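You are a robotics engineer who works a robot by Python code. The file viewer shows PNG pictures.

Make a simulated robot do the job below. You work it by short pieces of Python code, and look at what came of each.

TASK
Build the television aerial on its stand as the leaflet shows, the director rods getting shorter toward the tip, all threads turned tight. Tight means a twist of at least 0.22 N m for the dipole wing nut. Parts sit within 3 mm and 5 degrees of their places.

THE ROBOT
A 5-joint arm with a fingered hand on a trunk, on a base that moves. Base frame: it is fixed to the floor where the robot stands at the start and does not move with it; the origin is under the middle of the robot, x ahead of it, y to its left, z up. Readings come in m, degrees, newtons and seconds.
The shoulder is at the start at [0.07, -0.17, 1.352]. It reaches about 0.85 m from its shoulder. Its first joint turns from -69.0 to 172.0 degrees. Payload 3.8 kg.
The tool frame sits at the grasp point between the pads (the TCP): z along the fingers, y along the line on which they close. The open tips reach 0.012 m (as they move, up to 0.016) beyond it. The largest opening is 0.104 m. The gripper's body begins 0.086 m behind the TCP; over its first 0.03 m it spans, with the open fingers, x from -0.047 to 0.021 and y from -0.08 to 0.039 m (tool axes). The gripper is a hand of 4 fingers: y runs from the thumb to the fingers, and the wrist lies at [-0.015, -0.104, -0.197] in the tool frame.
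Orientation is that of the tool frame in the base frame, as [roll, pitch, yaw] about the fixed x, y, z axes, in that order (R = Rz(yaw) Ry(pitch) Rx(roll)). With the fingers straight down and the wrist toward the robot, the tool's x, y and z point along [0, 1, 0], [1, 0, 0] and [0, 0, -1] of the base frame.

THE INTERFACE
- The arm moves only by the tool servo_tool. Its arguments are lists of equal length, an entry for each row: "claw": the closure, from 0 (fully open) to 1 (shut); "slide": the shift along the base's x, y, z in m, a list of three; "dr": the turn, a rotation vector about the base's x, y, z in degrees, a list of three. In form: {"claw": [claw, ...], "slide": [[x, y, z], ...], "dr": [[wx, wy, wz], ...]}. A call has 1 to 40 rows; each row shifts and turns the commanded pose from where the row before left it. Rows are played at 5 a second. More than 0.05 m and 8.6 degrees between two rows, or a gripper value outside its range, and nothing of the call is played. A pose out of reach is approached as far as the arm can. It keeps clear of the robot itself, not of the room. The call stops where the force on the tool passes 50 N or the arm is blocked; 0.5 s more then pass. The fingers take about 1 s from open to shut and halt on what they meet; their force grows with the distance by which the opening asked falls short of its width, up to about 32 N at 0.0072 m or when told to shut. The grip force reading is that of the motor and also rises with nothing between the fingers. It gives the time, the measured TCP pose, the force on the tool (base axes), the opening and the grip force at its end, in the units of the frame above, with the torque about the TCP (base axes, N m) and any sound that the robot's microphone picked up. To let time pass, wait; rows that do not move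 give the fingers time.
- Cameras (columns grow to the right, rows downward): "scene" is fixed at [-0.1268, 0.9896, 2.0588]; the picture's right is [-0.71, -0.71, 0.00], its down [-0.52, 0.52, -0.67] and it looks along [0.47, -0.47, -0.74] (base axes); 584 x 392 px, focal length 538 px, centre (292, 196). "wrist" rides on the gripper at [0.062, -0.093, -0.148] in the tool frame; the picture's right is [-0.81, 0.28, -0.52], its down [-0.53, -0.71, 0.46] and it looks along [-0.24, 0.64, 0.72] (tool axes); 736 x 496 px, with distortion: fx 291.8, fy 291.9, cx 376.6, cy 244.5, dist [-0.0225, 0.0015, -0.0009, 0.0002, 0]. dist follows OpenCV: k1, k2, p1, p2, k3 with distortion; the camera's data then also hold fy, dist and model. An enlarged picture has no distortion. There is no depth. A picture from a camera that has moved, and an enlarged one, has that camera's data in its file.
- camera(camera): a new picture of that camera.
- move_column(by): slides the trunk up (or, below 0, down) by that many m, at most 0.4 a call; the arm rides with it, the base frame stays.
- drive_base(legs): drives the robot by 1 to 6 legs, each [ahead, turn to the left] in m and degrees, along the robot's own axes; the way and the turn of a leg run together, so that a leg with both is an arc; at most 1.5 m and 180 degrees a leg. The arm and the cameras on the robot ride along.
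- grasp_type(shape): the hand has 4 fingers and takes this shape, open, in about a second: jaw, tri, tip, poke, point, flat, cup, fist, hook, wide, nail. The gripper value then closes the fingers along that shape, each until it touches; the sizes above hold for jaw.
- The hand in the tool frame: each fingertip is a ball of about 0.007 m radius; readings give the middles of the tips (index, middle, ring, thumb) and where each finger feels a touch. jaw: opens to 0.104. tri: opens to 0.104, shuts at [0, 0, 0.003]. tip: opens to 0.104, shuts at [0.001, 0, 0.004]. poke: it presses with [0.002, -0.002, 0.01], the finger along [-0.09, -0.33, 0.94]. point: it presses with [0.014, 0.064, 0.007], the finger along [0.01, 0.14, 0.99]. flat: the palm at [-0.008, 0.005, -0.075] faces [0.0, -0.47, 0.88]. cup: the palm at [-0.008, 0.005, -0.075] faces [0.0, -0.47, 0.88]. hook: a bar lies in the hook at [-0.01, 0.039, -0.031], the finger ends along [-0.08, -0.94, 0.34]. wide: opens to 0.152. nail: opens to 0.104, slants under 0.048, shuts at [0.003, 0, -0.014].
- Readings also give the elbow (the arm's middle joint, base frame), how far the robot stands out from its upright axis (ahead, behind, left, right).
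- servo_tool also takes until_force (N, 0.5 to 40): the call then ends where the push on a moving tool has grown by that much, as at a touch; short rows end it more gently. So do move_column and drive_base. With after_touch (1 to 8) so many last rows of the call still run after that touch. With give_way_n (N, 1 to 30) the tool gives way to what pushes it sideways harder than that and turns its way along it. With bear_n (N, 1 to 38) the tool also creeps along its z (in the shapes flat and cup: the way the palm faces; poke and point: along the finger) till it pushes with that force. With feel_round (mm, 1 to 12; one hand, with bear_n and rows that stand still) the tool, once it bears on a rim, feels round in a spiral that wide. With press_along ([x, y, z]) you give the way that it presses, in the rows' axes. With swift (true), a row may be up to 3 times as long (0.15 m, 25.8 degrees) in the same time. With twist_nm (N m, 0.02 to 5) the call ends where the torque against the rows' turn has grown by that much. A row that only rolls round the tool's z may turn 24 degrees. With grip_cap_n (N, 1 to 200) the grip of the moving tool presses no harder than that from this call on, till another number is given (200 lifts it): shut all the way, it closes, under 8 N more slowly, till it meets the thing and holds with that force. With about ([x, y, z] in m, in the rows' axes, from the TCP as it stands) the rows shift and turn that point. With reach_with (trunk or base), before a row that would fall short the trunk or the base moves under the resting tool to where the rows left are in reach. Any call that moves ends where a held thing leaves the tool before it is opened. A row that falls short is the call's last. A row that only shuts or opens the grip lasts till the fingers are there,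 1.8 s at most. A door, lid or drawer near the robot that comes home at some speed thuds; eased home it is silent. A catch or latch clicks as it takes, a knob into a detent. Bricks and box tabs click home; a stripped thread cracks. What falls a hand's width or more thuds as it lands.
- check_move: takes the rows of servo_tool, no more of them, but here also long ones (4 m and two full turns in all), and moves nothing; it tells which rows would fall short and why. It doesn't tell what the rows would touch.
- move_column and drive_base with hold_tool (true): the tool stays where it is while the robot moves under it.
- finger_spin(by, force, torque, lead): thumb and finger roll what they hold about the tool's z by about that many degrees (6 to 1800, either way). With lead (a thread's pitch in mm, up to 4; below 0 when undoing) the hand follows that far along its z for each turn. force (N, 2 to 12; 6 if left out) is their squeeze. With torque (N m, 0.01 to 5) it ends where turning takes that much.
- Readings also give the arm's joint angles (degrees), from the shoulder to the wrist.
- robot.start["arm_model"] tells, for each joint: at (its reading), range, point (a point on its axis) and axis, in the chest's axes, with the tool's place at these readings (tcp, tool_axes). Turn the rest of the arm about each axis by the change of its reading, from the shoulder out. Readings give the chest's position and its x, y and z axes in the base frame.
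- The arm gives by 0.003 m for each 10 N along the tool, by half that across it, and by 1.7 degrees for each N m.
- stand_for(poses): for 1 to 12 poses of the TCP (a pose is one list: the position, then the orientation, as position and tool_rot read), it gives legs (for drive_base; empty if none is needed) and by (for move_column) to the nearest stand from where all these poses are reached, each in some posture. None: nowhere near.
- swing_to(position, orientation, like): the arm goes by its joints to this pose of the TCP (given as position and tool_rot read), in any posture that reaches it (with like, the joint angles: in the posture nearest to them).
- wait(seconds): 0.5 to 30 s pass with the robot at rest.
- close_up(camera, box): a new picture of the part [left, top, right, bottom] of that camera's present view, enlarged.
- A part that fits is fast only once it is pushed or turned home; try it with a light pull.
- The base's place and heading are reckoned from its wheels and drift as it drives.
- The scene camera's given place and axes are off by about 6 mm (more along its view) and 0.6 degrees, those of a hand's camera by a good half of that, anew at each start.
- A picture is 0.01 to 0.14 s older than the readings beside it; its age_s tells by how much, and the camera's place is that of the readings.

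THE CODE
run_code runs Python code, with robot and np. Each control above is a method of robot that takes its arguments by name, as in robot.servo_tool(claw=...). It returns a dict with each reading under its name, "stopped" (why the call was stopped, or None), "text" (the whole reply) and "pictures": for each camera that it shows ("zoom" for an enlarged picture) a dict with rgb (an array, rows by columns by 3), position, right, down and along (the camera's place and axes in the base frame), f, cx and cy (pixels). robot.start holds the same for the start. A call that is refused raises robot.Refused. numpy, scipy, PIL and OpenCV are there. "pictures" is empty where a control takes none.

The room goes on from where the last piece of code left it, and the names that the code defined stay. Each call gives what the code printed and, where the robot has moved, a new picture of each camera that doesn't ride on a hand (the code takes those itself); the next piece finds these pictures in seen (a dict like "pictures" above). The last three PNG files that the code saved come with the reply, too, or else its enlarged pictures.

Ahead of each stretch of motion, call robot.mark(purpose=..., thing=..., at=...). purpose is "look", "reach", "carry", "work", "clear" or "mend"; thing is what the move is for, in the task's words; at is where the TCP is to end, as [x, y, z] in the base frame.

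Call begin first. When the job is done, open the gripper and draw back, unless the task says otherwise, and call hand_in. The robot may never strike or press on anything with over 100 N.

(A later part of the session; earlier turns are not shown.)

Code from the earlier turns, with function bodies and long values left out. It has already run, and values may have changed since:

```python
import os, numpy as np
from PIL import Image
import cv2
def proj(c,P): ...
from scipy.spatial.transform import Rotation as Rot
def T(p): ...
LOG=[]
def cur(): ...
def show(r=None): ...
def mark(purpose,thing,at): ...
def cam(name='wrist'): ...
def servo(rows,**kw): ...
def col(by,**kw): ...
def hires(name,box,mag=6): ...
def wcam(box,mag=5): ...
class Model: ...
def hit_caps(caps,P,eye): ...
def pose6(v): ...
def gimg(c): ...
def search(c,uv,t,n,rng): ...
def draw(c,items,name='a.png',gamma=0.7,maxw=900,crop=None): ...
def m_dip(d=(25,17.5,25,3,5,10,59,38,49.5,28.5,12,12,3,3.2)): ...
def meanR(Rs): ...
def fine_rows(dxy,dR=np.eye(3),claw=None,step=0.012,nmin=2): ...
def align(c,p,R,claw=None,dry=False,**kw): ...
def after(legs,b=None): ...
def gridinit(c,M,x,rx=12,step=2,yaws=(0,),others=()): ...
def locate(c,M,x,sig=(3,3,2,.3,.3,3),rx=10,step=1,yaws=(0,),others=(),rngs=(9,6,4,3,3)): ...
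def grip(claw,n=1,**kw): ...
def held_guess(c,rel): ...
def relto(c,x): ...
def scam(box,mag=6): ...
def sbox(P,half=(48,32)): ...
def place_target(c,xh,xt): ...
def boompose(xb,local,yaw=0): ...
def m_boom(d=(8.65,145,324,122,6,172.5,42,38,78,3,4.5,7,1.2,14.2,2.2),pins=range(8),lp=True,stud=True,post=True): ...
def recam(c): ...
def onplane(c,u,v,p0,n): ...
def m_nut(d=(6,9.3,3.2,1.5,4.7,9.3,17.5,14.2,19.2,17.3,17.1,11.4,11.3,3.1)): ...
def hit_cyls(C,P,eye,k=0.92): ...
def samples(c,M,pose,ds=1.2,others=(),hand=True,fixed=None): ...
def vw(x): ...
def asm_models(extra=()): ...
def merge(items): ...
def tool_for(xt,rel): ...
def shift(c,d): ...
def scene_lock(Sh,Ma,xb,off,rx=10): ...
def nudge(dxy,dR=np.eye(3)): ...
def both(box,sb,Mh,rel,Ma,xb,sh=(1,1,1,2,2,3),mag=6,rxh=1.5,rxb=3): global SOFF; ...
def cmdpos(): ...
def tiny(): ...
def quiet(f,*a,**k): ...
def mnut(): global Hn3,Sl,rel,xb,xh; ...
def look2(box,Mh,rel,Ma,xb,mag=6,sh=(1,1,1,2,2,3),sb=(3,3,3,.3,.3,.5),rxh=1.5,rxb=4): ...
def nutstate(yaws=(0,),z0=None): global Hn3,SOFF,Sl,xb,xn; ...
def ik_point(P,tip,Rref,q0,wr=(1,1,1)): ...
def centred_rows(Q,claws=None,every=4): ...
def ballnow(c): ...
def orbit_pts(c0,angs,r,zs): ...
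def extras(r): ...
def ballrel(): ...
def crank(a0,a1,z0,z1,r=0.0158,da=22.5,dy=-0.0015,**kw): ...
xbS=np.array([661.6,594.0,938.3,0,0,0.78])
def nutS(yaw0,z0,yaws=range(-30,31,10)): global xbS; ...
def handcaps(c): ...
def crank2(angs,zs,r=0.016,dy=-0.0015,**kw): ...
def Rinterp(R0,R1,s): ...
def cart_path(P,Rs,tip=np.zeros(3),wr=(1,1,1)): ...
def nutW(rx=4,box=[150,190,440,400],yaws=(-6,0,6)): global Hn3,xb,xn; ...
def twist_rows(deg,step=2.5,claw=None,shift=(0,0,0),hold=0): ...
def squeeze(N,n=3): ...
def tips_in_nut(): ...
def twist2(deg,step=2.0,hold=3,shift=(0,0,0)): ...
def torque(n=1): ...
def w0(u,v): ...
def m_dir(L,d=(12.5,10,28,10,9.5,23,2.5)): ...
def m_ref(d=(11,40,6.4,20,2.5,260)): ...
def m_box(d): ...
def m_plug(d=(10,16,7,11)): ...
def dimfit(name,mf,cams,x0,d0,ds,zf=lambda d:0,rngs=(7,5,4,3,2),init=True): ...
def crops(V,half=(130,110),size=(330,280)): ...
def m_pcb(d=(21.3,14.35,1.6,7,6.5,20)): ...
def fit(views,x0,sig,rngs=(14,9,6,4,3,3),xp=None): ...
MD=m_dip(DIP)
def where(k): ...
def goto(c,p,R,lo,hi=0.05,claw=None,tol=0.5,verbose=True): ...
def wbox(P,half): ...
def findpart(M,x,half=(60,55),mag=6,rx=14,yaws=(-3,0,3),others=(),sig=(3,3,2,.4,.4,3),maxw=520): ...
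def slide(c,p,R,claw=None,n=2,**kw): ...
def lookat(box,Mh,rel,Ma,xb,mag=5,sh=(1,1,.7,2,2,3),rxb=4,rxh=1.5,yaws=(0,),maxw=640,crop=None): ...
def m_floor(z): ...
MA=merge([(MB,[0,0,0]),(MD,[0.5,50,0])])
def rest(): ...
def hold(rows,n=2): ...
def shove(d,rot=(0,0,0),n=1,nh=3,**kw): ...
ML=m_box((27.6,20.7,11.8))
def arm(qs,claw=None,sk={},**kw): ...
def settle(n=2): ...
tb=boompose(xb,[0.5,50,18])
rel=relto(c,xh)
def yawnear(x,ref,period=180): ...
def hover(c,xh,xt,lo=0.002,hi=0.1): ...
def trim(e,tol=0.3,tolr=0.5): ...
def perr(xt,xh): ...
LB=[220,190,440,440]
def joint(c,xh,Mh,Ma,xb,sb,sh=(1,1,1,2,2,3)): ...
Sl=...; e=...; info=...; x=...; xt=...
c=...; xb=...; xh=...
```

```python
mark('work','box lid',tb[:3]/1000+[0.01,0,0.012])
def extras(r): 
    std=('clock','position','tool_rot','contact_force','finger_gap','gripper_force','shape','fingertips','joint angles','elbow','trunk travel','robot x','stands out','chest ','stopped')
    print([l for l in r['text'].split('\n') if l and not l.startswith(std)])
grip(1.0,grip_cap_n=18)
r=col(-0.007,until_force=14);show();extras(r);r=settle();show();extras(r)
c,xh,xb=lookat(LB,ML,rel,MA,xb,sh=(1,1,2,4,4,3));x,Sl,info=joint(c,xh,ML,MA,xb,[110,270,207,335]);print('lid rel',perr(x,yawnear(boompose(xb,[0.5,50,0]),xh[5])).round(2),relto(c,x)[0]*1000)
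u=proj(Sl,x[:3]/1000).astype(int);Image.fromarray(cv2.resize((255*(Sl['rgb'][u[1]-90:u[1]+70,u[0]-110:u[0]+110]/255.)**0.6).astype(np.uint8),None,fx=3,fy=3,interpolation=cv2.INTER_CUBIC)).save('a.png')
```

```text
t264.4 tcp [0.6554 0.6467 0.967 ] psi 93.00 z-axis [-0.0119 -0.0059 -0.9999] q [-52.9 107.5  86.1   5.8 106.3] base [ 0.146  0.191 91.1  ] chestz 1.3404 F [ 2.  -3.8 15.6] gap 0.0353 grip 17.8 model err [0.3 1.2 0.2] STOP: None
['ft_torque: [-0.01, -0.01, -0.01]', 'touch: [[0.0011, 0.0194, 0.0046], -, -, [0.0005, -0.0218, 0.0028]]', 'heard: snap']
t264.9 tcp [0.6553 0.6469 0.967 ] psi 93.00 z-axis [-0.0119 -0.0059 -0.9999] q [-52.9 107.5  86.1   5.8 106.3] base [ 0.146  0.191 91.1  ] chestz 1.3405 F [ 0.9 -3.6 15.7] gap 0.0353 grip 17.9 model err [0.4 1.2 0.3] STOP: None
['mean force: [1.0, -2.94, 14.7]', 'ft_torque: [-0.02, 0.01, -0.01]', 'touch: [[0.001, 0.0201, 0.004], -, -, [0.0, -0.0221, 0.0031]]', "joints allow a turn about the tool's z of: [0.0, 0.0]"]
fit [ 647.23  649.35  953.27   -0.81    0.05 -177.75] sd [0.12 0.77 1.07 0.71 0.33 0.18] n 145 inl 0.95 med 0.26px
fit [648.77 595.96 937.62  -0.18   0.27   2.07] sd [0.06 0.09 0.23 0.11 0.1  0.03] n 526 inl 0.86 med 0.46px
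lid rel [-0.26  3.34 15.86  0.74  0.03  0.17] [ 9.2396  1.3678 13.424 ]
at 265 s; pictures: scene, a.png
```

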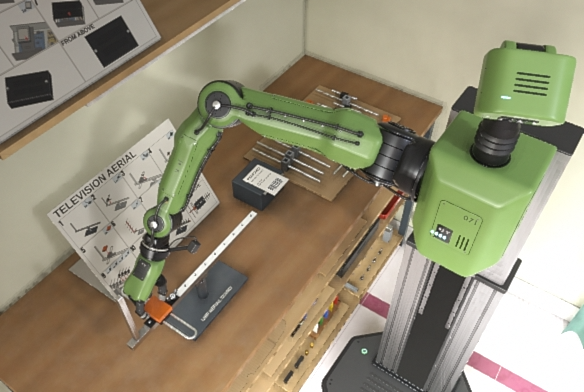

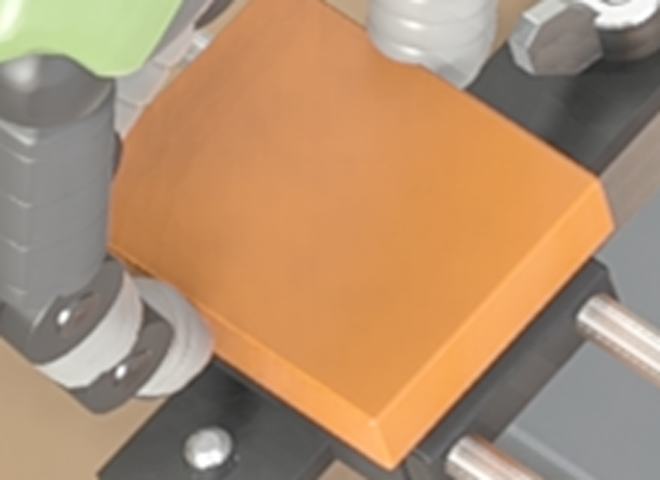

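```python
mark('clear','box lid',tb[:3]/1000+[0.01,0,0.12])
col(0.004);grip(0.52,n=2);r=col(0.125);show();extras(r)
c=wcam([180,230,400,480],5);xb=locate(c,MA,xb,sig=(3,3,3,.3,.3,.7),rx=4,step=1,others=[(ML,pose6(boompose(xb,[0.5,50,18])))],rngs=(12,9,7,5,4,3,3))
xl=locate(c,ML,boompose(xb,[0.5,50,18]),sig=(2,2,2,3,3,3),rx=2,step=.5,rngs=(6,4,3));x,Sl,info=joint(c,xl,ML,MA,xb,[110,270,207,335]);print('lid rel',perr(x,boompose(xb,[0.5,50,0])).round(2),info)
draw(c,[(ML,pose6(x),())],maxw=480);LIDREL=perr(x,boompose(xb,[0.5,50,0]))
```

```text
t269.9 tcp [0.6562 0.6477 1.0916] psi 93.01 z-axis [-0.0117 -0.0111 -0.9999] q [-53.1 107.4  86.4   5.6 106.2] base [ 0.146  0.191 91.1  ] chestz 1.4705 F [-0.3 -0.9  0.5] gap 0.0503 grip 0.0 model err [ 0.5 -0.1  1.5] STOP: None
['ft_torque: [0.0, 0.02, 0.0]']
fit [649.06 597.18 937.43  -0.17   0.12   2.15] sd [0.07 0.1  0.42 0.15 0.07 0.03] n 857 inl 0.85 med 0.40px
fit [647.43 646.69 958.66  -2.13  -0.33   2.09] sd [0.1  0.16 0.45 0.43 0.48 0.16] n 249 inl 0.94 med 0.22px
lid rel [-0.22 -0.19 20.54 -1.86 -0.31 -0.03] n 493 inl 0.97 med 0.34px
at 270 s; pictures: scene, a.png
```

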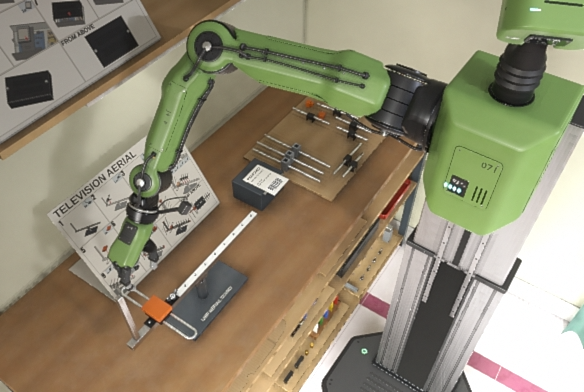

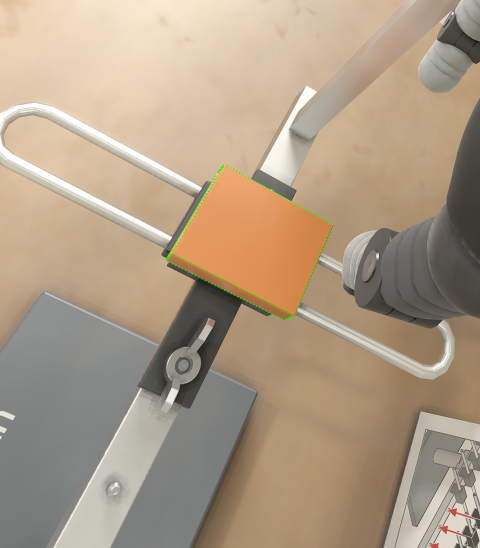

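```python
import inspect
from PIL import Image
z=robot.close_up(camera='scene',box=[120,265,200,325])['pictures']['zoom'];Image.fromarray(z['rgb']).save('a.png')
w=cam();Image.fromarray(w['rgb']).save('b.png')
s=cam('scene');Image.fromarray(s['rgb']).save('c.png')
```

```text
at 270 s; pictures: a.png, b.png, c.png
```

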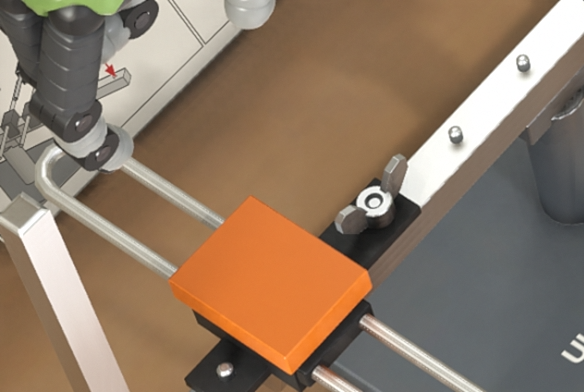

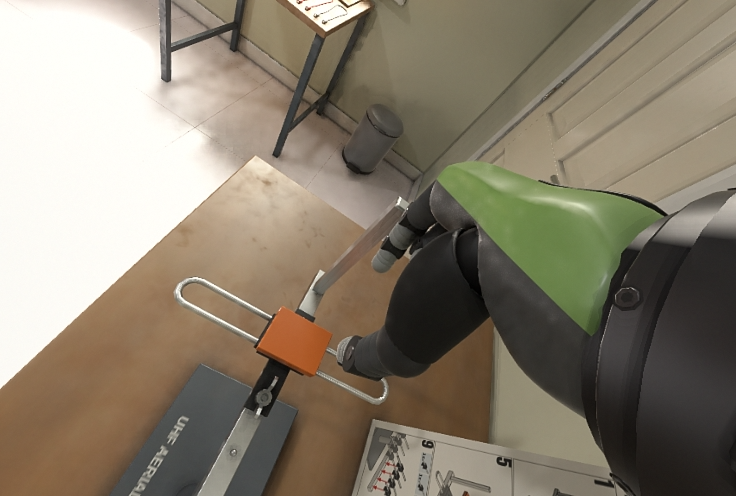

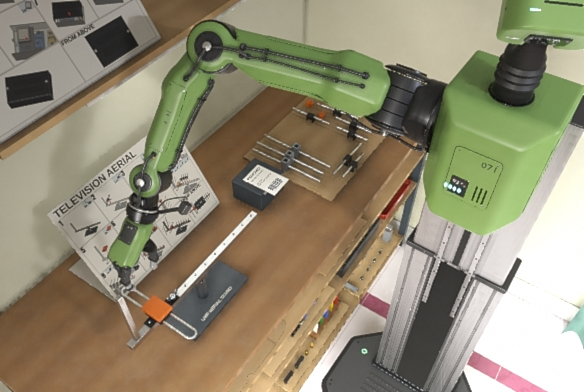

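```python
print(ML.E[:14] if hasattr(ML,'E') else None)
print(xb,xbS)
P=boompose(xb,(0.5,50,20))
c=wcam(wbox(P[:3]/1000,(70,70)),6)
xb2=locate(c,MA,xb,sig=(3,3,3,.3,.3,.7),rx=4,others=[(ML,pose6(P))],rngs=(12,9,7,5,4,3,3))
P=boompose(xb2,(0.5,50,20))
xl=locate(c,ML,P,sig=(1,1,2,2,2,2),rx=1.5,step=.5,rngs=(7,5,4,3,3))
x,Sl,info=joint(c,xl,ML,MA,xb2,[110,270,207,335],sh=(1,1,2,2,2,2))
print(x.round(2),info,'rel',(pose6(xb2)[1].T@(x[:3]-xb2[:3])).round(2))
draw(c,[(MA,pose6(xb2),[(ML,pose6(x))]),(ML,pose6(x),())],name='a.png')
draw(Sl,[(MA,pose6(xb2),[(ML,pose6(x))]),(ML,pose6(x),())],name='b.png')
Image.fromarray((255*(c['rgb']/255.)**0.55).astype(np.uint8)).save('c.png')
```

```text
[(array([-27.6, -20.7,   0. ]), array([-27.6,  20.7,   0. ]), True), (array([ 27.6, -20.7,   0. ]), array([27.6, 20.7,  0. ]), True), (array([-27.6, -20.7,   0. ]), array([ 27.6, -20.7,   0. ]), True), (array([-27.6,  20.7,   0. ]), array([27.6, 20.7,  0. ]), True), (array([-27.6, -20.7,  11.8]), array([-27.6,  20.7,  11.8]), True), (array([ 27.6, -20.7,  11.8]), array([27.6, 20.7, 11.8]), True), (array([-27.6, -20.7,  11.8]), array([ 27.6, -20.7,  11.8]), True), (array([-27.6,  20.7,  11.8]), array([27.6, 20.7, 11.8]), True), (array([-27.6, -20.7,   0. ]), array([-27.6, -20.7,  11.8]), True), (array([-27.6,  20.7,   0. ]), array([-27.6,  20.7,  11.8]), True), (array([ 27.6, -20.7,   0. ]), array([ 27.6, -20.7,  11.8]), True), (array([27.6, 20.7,  0. ]), array([27.6, 20.7, 11.8]), True)]
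[649.0551 597.1763 937.4271  -0.1733   0.1168   2.153 ] [661.6  594.   938.3    0.     0.     0.78]
fit [649.11 597.47 936.67  -0.13   0.1    2.15] sd [0.09 0.14 0.58 0.2  0.11 0.04] n 584 inl 0.88 med 0.37px
fit [647.38 646.65 958.88  -2.06  -0.26   2.1 ] sd [0.08 0.14 0.37 0.37 0.39 0.13] n 249 inl 0.99 med 0.23px
[647.48 647.27 957.16  -1.43  -0.25   2.11] n 495 inl 0.97 med 0.38px rel [ 0.21 49.78 20.6 ]
at 270 s; pictures: a.png, b.png, c.png
```

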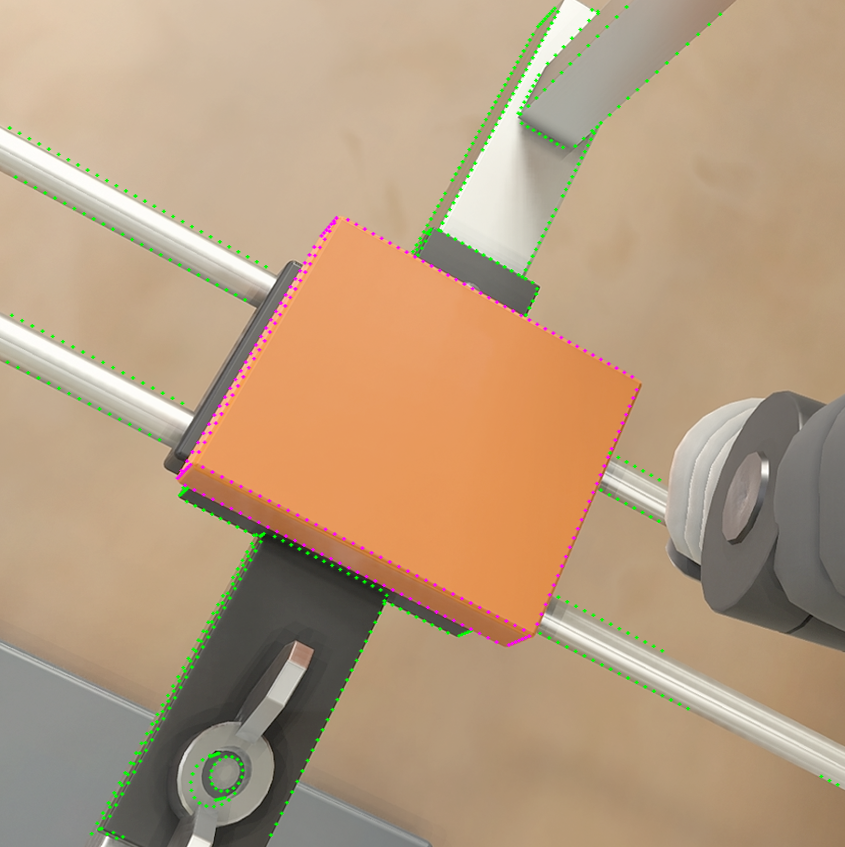

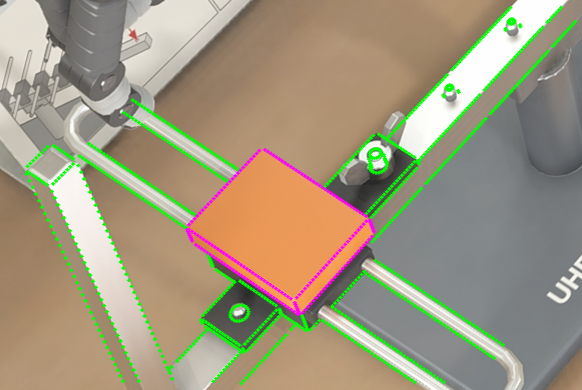

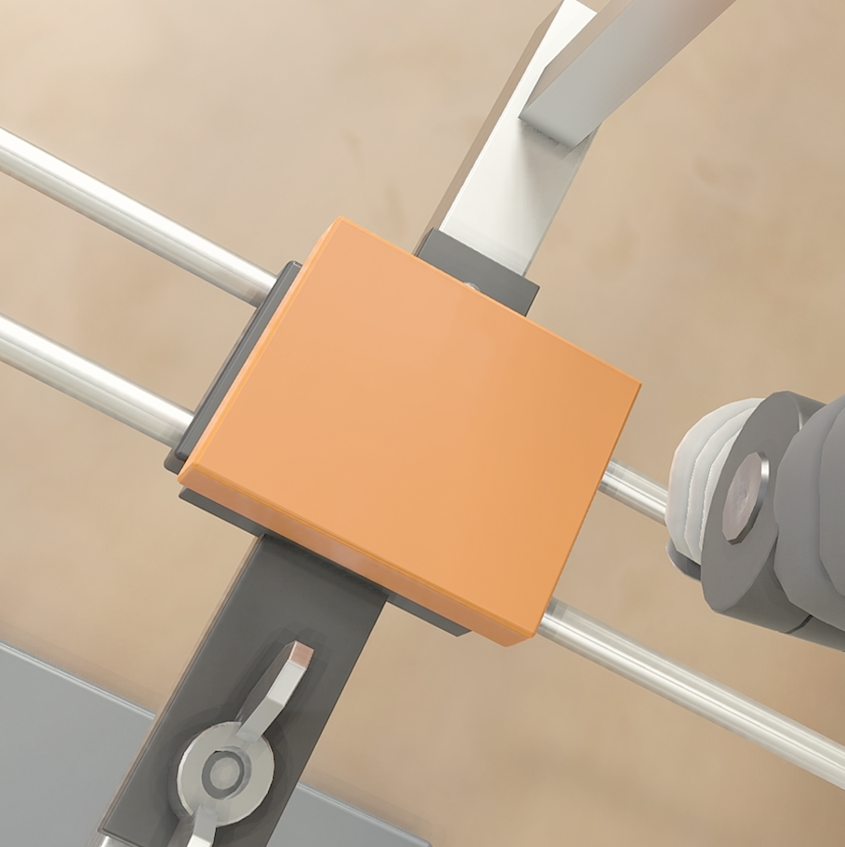

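```python
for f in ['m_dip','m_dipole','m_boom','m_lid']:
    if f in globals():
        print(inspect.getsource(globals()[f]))
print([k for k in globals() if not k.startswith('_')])
zs=sorted(set(np.round([e[0][2] for e in MD.E]+[e[1][2] for e in MD.E],1)));print(zs)
tiny()
```

```text
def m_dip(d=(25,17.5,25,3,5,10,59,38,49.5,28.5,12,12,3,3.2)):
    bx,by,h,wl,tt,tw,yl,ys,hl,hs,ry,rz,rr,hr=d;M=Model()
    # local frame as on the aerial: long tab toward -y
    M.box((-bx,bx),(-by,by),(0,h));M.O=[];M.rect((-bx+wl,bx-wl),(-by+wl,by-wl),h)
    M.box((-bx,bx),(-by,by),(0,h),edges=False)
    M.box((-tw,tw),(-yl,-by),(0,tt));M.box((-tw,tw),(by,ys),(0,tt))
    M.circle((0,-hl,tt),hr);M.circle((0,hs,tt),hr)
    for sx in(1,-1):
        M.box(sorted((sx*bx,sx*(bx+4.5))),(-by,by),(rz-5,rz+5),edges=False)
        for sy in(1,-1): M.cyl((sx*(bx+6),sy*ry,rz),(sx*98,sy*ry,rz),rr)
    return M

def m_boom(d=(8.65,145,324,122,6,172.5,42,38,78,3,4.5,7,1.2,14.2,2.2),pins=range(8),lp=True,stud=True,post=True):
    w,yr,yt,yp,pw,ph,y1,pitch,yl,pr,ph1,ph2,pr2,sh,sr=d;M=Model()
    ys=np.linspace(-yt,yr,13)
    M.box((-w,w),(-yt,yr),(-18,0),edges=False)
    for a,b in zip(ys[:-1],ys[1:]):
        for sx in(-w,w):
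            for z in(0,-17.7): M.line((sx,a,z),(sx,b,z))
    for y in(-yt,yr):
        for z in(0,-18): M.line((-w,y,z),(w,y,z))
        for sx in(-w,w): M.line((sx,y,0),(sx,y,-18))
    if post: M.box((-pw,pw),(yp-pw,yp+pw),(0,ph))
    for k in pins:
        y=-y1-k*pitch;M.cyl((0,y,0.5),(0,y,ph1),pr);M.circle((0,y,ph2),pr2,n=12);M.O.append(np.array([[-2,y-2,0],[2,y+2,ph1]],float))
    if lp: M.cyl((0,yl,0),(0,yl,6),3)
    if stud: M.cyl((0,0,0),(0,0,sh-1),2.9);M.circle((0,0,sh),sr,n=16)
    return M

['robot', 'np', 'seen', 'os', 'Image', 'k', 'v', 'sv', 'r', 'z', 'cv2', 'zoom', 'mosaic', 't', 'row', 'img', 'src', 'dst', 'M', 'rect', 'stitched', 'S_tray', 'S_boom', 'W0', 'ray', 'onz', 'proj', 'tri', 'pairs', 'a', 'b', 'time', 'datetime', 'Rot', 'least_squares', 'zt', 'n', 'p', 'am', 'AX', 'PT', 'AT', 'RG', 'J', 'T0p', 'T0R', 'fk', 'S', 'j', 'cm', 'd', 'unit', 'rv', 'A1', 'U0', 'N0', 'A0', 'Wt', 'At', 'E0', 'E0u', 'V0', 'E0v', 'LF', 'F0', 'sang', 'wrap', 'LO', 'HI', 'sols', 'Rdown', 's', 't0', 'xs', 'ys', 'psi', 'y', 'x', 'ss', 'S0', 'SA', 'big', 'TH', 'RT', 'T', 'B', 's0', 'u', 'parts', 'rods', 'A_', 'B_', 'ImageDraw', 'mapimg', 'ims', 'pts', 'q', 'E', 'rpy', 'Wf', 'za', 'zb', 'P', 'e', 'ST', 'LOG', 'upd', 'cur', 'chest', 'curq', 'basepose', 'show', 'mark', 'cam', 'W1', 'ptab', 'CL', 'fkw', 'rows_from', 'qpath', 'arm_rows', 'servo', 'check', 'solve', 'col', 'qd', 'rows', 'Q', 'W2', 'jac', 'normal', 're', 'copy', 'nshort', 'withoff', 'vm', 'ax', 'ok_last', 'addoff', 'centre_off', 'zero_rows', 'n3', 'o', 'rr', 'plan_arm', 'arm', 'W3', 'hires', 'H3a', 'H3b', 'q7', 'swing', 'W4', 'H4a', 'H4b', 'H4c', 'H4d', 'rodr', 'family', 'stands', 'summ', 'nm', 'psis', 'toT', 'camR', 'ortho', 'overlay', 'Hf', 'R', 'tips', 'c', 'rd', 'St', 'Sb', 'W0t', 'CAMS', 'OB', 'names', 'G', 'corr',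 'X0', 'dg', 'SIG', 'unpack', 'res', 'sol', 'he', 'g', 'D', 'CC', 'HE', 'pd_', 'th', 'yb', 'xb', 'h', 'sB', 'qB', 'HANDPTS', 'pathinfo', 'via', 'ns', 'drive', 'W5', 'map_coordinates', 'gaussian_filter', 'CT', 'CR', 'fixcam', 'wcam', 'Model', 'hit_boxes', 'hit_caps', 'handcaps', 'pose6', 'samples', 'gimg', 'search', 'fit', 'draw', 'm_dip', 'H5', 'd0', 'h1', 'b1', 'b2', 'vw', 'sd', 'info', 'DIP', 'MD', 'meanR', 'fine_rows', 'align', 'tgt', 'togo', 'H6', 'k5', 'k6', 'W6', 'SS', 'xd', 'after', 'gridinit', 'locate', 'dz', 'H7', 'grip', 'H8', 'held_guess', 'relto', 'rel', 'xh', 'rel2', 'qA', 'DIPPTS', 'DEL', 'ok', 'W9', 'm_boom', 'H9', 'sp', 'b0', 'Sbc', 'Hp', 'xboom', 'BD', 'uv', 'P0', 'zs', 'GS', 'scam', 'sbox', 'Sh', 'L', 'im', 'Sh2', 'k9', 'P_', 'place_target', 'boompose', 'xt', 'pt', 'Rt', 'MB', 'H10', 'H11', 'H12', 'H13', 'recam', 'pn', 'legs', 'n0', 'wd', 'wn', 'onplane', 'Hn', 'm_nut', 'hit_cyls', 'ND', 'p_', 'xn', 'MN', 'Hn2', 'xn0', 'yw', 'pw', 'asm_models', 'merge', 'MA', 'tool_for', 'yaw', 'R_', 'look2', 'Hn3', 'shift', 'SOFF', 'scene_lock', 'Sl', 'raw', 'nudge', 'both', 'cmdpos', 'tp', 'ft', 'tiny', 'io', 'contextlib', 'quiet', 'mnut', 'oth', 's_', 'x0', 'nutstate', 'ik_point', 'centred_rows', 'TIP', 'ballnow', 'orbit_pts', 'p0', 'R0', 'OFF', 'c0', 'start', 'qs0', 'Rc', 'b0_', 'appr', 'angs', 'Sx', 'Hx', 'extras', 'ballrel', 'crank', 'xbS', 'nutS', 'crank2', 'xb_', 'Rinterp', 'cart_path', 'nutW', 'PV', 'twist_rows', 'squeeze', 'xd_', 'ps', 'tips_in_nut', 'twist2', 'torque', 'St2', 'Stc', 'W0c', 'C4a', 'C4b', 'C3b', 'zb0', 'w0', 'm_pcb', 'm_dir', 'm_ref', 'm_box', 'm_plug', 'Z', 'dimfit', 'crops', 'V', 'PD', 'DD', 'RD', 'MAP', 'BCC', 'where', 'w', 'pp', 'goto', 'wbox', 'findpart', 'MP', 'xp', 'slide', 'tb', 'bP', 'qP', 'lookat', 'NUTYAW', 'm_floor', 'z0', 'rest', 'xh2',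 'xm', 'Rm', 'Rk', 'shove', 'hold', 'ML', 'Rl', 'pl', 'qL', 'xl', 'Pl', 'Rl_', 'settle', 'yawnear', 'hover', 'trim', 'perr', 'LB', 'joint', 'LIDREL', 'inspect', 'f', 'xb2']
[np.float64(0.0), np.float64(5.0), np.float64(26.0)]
at 270 s; pictures: z.png
```

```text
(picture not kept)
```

```python
z=robot.close_up(camera='scene',box=[138,287,182,327])['pictures']['zoom']
im=(255*(z['rgb']/255.)**0.45).astype(np.uint8);Image.fromarray(cv2.resize(im,None,fx=2,fy=2,interpolation=cv2.INTER_CUBIC)).save('a.png')
z=robot.close_up(camera='wrist',box=[245,300,345,385])['pictures']['zoom']
im=(255*(z['rgb']/255.)**0.5).astype(np.uint8);Image.fromarray(cv2.resize(im,None,fx=1.5,fy=1.5,interpolation=cv2.INTER_CUBIC)).save('b.png')
for l in LOG[-14:]:
    print({k:(np.round(v,4).tolist() if isinstance(v,(list,np.ndarray,float)) and k in('position','contact_force','finger_gap','time','gripper_force') else None) for k,v in l.items() if k in('position','contact_force','finger_gap','time','gripper_force')}, [x for x in l['text'].split('\n') if x.startswith(('heard','touch','sound'))])
```

```text
Traceback (most recent call last):
  File "code137", line 6, in <module>
    print({k:(np.round(v,4).tolist() if isinstance(v,(list,np.ndarray,float)) and k in('position','contact_force','finger_gap','time','gripper_force') else None) for k,v in l.items() if k in('position','contact_force','finger_gap','time','gripper_force')}, [x for x in l['text'].split('\n') if x.startswith(('heard','touch','sound'))])
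                                                                                                                                                                                                                                                                             ~^^^^^^^^
KeyError: 'text'
at 270 s; pictures: a.png, b.png
```

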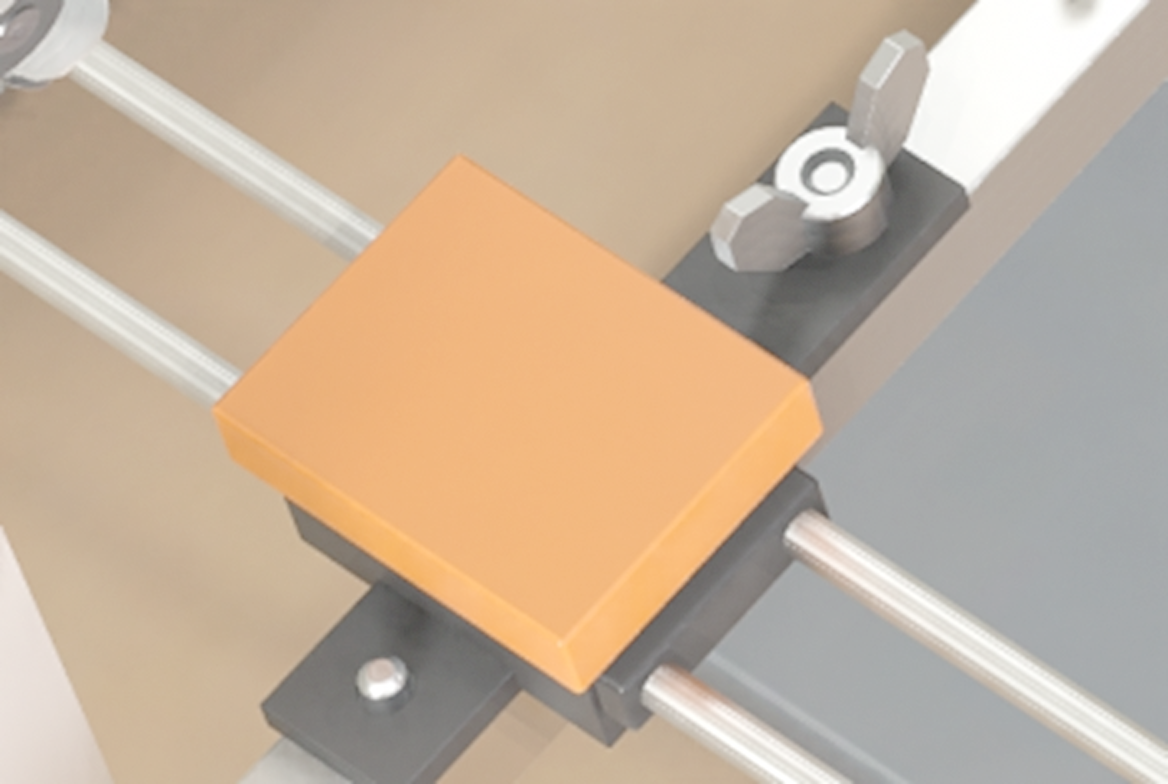

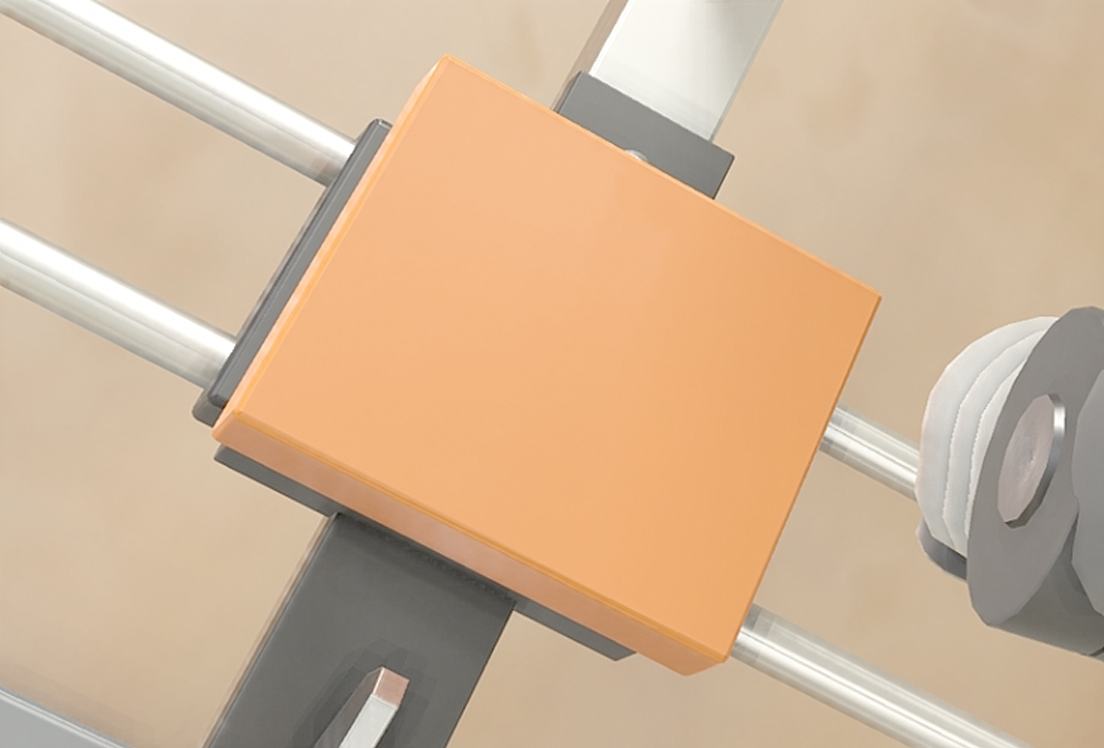

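```python
print(LOG[-1].keys())
for l in LOG[-22:]:
    print(l.get('time'),T(np.array(l['position'])).round(4),np.round(l['contact_force'],1),l.get('finger_gap'),l.get('gripper_force'),{k:v for k,v in l.items() if k in('heard','touch','sound','stopped') and v})
print(LIDREL)
tiny()
```

```text
dict_keys(['stopped', 'clock', 'position', 'tool_rot', 'contact_force', 'ft_torque', 'finger_gap', 'gripper_force', 'shape', 'fingertips', 'joint angles', 'elbow', 'trunk travel left (down, up)', 'robot x, y, heading', 'stands out', 'chest position', 'chest axes'])
None [ 0.6352 -0.0357  0.8947] [-0.5 -0.1  0.2] 0.0498 0.1 {}
None [ 0.5952 -0.024   0.8852] [-0.2  0.1  0.3] 0.049 0.1 {}
None [ 0.5976 -0.0243  0.8644] [-0.7 -0.4 -0.6] 0.049 0.0 {}
None [ 0.5978 -0.0245  0.8642] [ 0.  -0.3  0. ] 0.049 0.1 {}
None [ 0.5959 -0.0249  0.8421] [-0.7  0.1 -0.2] 0.049 0.0 {}
None [ 0.5961 -0.0248  0.8421] [ 0.  -0.6  0.3] 0.0385 9.8 {'touch': [[0.0009, 0.0209, 0.0044], None, None, [0.0002, -0.0209, 0.0036]]}
None [ 0.5971 -0.024   0.9811] [1.1 0.7 0.2] 0.0387 10.2 {'touch': [[0.001, 0.021, 0.004], None, None, [0.0004, -0.0211, 0.0023]]}
None [0.5218 0.5164 0.9819] [-0.2  1.4 -0.5] 0.0383 9.7 {'touch': [[0.0, 0.0203, 0.0047], None, None, [-0.0005, -0.0216, 0.0033]]}
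None [0.6624 0.6435 1.044 ] [-0.8 -0.4  0.4] 0.0363 9.9 {'touch': [[-0.0006, 0.0209, 0.0043], None, None, [-0.0009, -0.0204, 0.0028]]}
None [0.6623 0.6435 1.0439] [ 0.2 -0.5 -0.6] 0.0366 10.3 {'touch': [[0.0007, 0.0207, 0.0039], None, None, [0.0014, -0.0209, 0.0032]]}
None [0.6562 0.6453 1.0444] [-0.8  0.1 -0.1] 0.0366 9.6 {'touch': [[0.0017, 0.0212, 0.0034], None, None, [0.0005, -0.0206, 0.0027]]}
None [0.6583 0.6449 0.9823] [-0.5 -0.1 -0.5] 0.0366 9.6 {'touch': [[0.0007, 0.0209, 0.0038], None, None, [0.0003, -0.0204, 0.0028]]}
None [0.6584 0.6449 0.9819] [ 0.  -0.5  0.3] 0.0366 9.6 {'touch': [[0.0014, 0.0219, 0.0037], None, None, [0.0014, -0.0212, 0.0026]]}
None [0.656 0.646 0.982] [0.6 0.  1.1] 0.0366 10.4 {'touch': [[0.0007, 0.0211, 0.0048], None, None, [0.0012, -0.0213, 0.0037]]}
None [0.6555 0.6466 0.9701] [0.6 0.6 1.4] 0.0371 9.4 {'stopped': 'the force on the tool changed by as much as was asked; the commanded pose is now the measured one', 'touch': [[0.0011, 0.0212, 0.0041], None, None, [0.0, -0.0216, 0.0032]]}
None [0.6555 0.6467 0.9701] [0.1 0.1 2.5] 0.0371 10.0 {'touch': [[0.0011, 0.0208, 0.004], None, None, [0.0008, -0.0205, 0.0028]]}
None [0.6556 0.6465 0.97  ] [ 0.3 -2.3  3.1] 0.0353 18.2 {'touch': [[0.0014, 0.0207, 0.0038], None, None, [0.0018, -0.0209, 0.0028]]}
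None [0.6554 0.6467 0.967 ] [ 2.7 -3.4 15.6] 0.0353 17.8 {'touch': [[0.0011, 0.0194, 0.0046], None, None, [0.0005, -0.0218, 0.0028]], 'heard': 'snap'}
None [0.6553 0.6469 0.967 ] [ 1.6 -3.4 15.7] 0.0353 17.9 {'touch': [[0.001, 0.0201, 0.004], None, None, [0.0, -0.0221, 0.0031]]}
None [0.6571 0.646  0.9677] [ 0.4 -2.8  7.1] 0.0353 18.0 {'touch': [[0.0012, 0.0198, 0.0034], None, None, [0.0004, -0.0216, 0.0027]]}
None [0.6562 0.6477 0.9683] [0.4 0.4 0.1] 0.0503 0.0 {}
None [0.6562 0.6477 1.0916] [-0.1 -0.9  0.5] 0.0503 0.0 {}
[-0.2157 -0.1886 20.5373 -1.8557 -0.3101 -0.0299]
at 270 s; pictures: z.png
```

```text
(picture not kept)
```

```python
z=robot.close_up(camera='wrist',box=[355,415,478,496])['pictures']['zoom']
Image.fromarray(cv2.resize(np.rot90(z['rgb'],1).copy(),None,fx=1.5,fy=1.5,interpolation=cv2.INTER_CUBIC)).save('a.png')
z=robot.close_up(camera='wrist',box=[430,415,553,496])['pictures']['zoom']
Image.fromarray(cv2.resize(np.rot90(z['rgb'],1).copy(),None,fx=1.5,fy=1.5,interpolation=cv2.INTER_CUBIC)).save('b.png')
c=hires('scene',[45,130,225,310],6);Image.fromarray(c['rgb']).save('c.png')
```

```text
at 270 s; pictures: a.png, b.png, c.png
```

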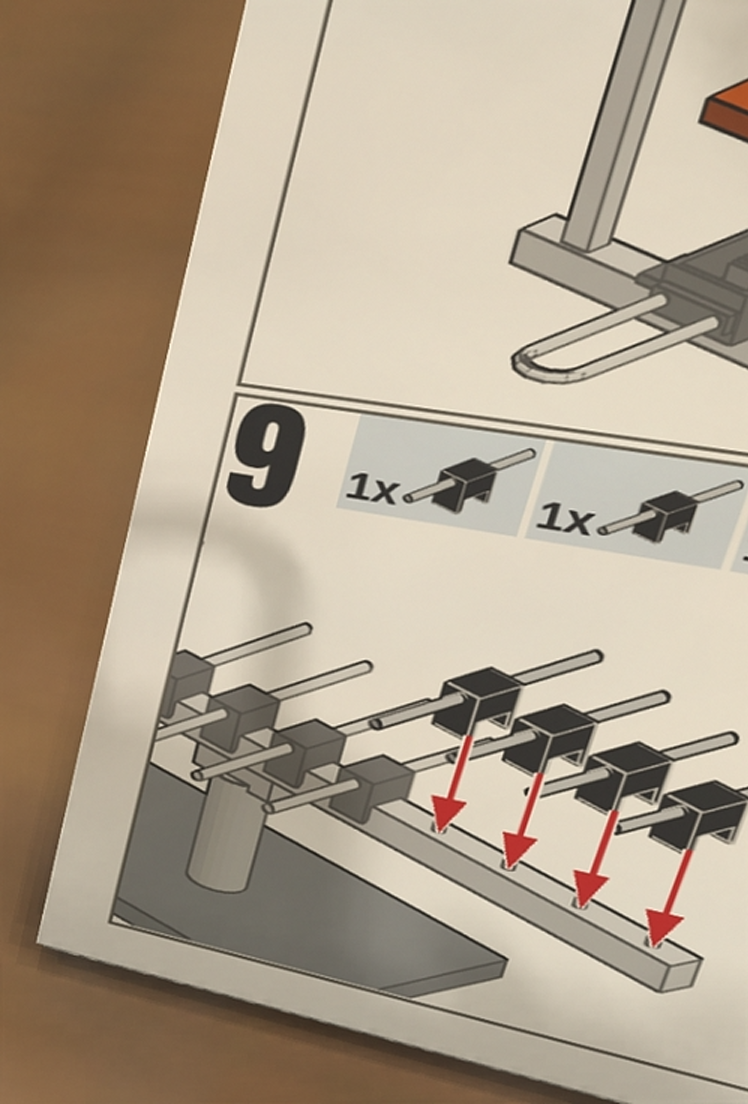

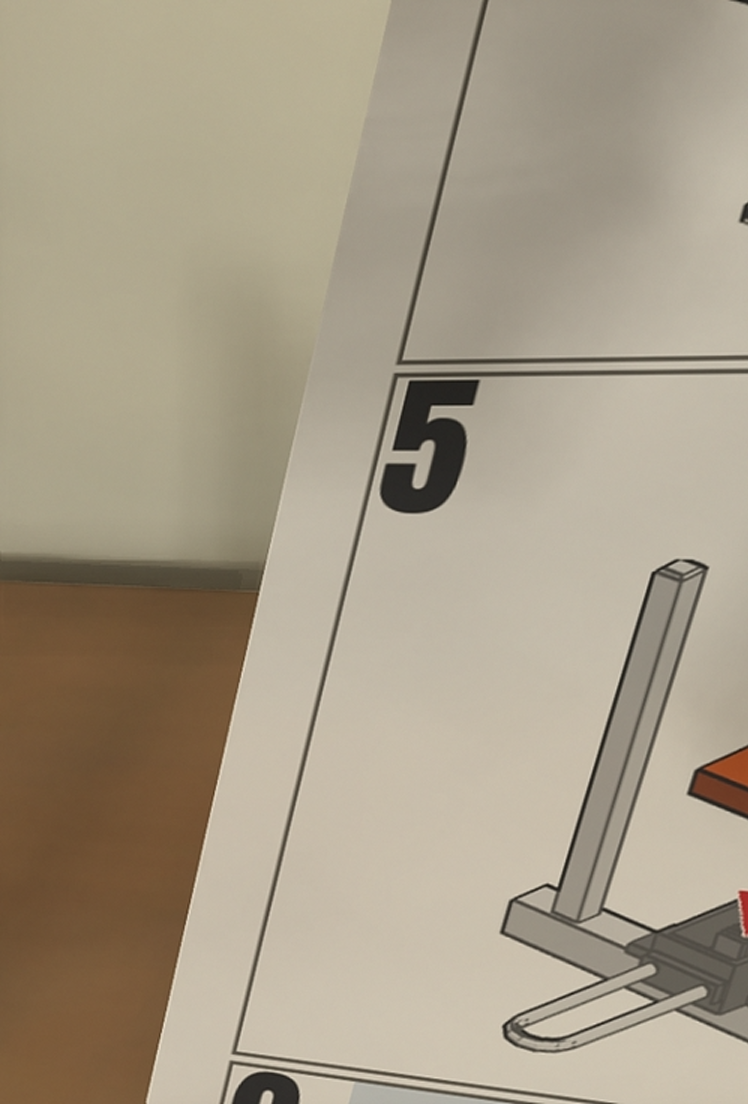

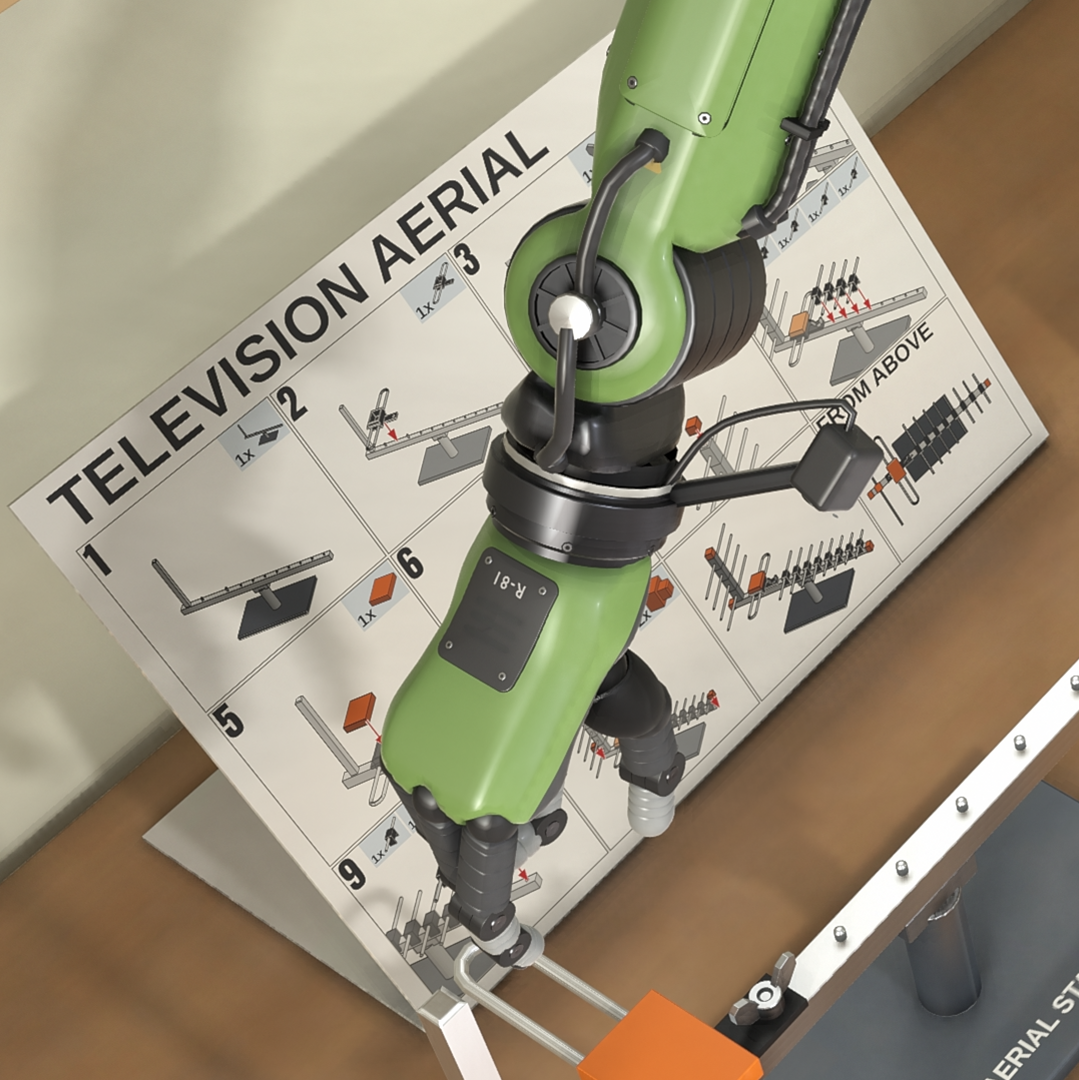

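```python
mark('work','lid',[0.656,0.648,0.98])
grip(0.88)
col(-0.100);show()
r=col(-0.02,until_force=12);show();extras(r)
r=rest();show();extras(r)
P=boompose(xb,(0.5,50,20))
c=wcam(wbox(P[:3]/1000,(110,110)),5)
xb2=locate(c,MA,xb,sig=(3,3,3,.3,.3,.7),rx=4,others=[(ML,pose6(P))],rngs=(12,9,7,5,4,3,3))
xl=locate(c,ML,boompose(xb2,(0.5,50,19)),sig=(1,1,2,2,2,2),rx=1.5,step=.5,rngs=(7,5,4,3,3))
x,Sl,info=joint(c,xl,ML,MA,xb2,[110,270,207,335],sh=(1,1,2,2,2,2))
print(x.round(2),info,'rel',(pose6(xb2)[1].T@(x[:3]-xb2[:3])).round(2))
draw(c,[(MA,pose6(xb2),[(ML,pose6(x))]),(ML,pose6(x),())],name='a.png')
z=robot.close_up(camera='scene',box=[138,287,182,327])['pictures']['zoom']
im=(255*(z['rgb']/255.)**0.45).astype(np.uint8);Image.fromarray(cv2.resize(im,None,fx=2,fy=2,interpolation=cv2.INTER_CUBIC)).save('b.png')
```

```text
t273.1 tcp [0.6567 0.6479 0.9938] psi 93.01 z-axis [-0.0117 -0.0111 -0.9999] q [-53.1 107.6  86.2   5.8 106.3] base [ 0.146  0.191 91.1  ] chestz 1.3706 F [-0.2  0.7  0.7] gap 0.0128 grip 0.1 model err [-1.3  0.4  0.9] STOP: None
t274.9 tcp [0.6567 0.6494 0.9824] psi 93.11 z-axis [-0.0133 -0.013  -0.9998] q [-53.1 108.   85.7   6.3 106.8] base [ 0.146  0.191 91.1  ] chestz 1.3563 F [0.4 0.8 3.7] gap 0.0106 grip 0.1 model err [ 0.2 -0.   0.6] STOP: the force on the tool changed by as much as was asked; the commanded pose is now the measured one
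['ft_torque: [0.04, 0.03, 0.01]', 'touch: [[0.0035, 0.0142, 0.0127], -, -, -]']
t275.4 tcp [0.6568 0.6492 0.9822] psi 92.91 z-axis [-0.0136 -0.0077 -0.9999] q [-52.9 107.7  85.9   6.1 106.5] base [ 0.146  0.191 91.1  ] chestz 1.3563 F [0.5 1.  4.4] gap 0.0133 grip 0.0 model err [-0.1 -0.   0.5] STOP: None
['mean force: [0.29, 0.48, 4.31]', 'ft_torque: [0.07, 0.01, -0.03]', 'touch: [[0.0028, 0.0136, 0.0119], -, -, -]']
fit [649.27 595.6  937.77  -0.1    0.31   2.1 ] sd [0.07 0.1  0.34 0.16 0.09 0.04] n 488 inl 0.87 med 0.45px
fit [647.9  645.73 957.04  -0.7   -0.2    2.12] sd [0.07 0.27 0.52 0.39 0.34 0.14] n 171 inl 0.96 med 0.14px
[647.87 645.41 957.74  -0.9   -0.36   2.14] n 397 inl 0.92 med 0.40px rel [ 0.32 49.8  20.06]
at 275 s; pictures: scene, a.png, b.png
```

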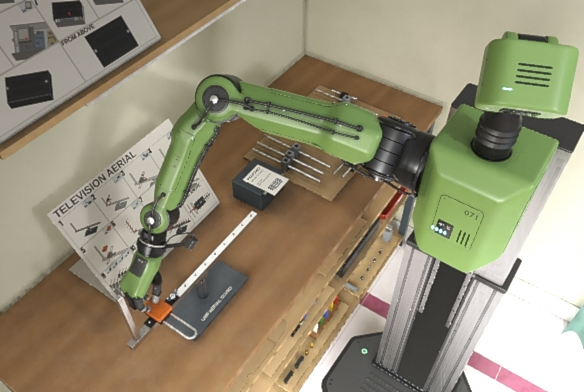

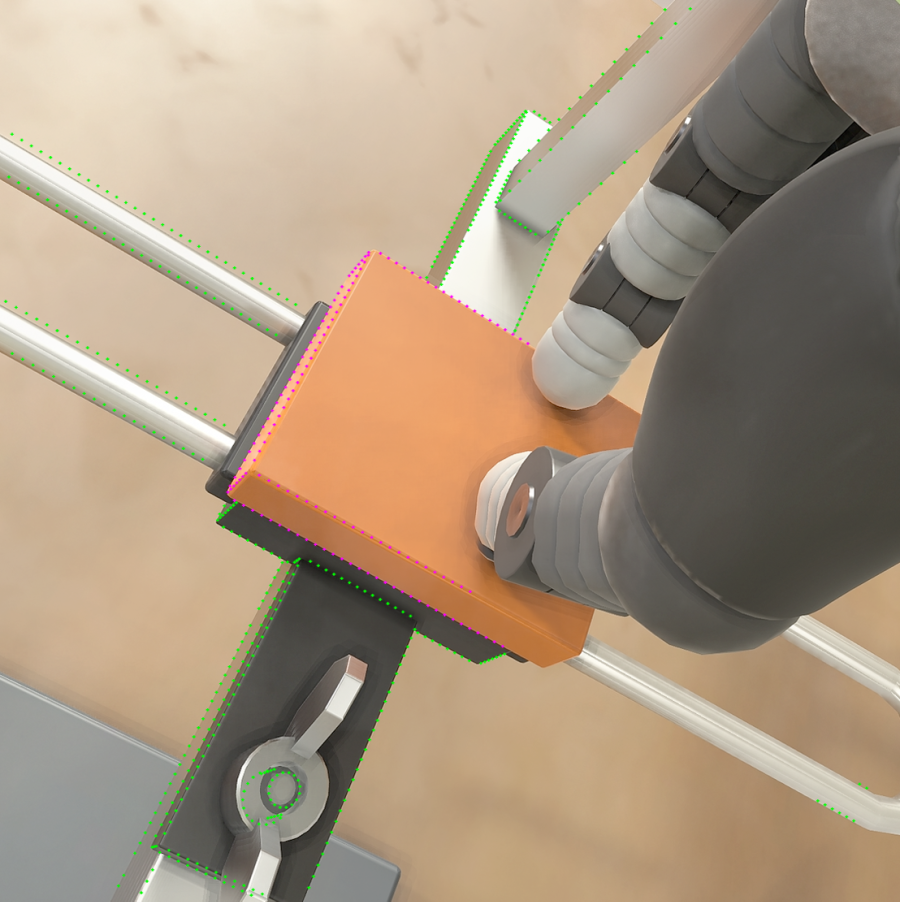

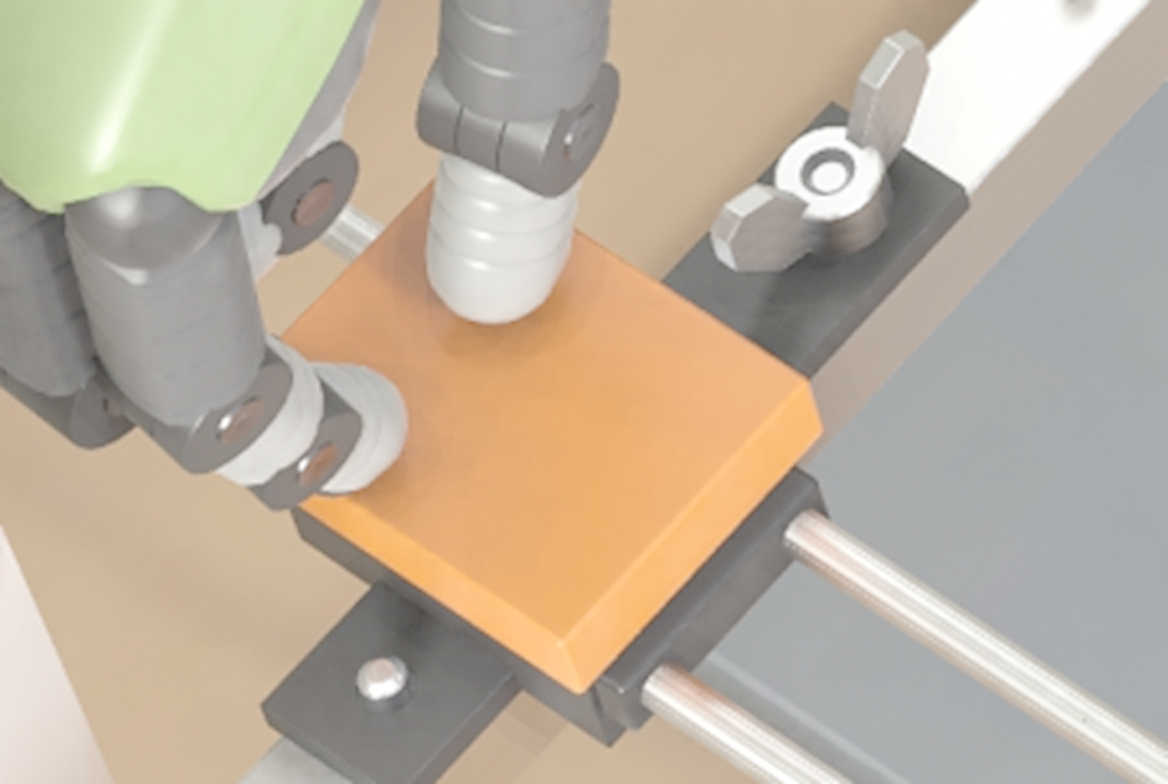

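```python
z0=z['rgb'].copy()
r=col(-0.005);show();extras(r)
z=robot.close_up(camera='scene',box=[138,287,182,327])['pictures']['zoom']
im=(255*(z['rgb']/255.)**0.45).astype(np.uint8);Image.fromarray(cv2.resize(im,None,fx=2,fy=2,interpolation=cv2.INTER_CUBIC)).save('b.png')
```

```text
t276.2 tcp [0.6567 0.6488 0.9805] psi 93.01 z-axis [-0.0135 -0.0094 -0.9999] q [-53.2 108.5  85.4   6.6 107.3] base [ 0.146  0.191 91.1  ] chestz 1.3511 F [ 0.7 -8.1 19.7] gap 0.0139 grip 0.1 model err [0.1 0.3 1.1] STOP: None
['ft_torque: [-0.39, -0.02, 0.0]', 'touch: [-, -, -, [0.0031, -0.0169, 0.0123]]']
at 276 s; pictures: scene, b.png
```

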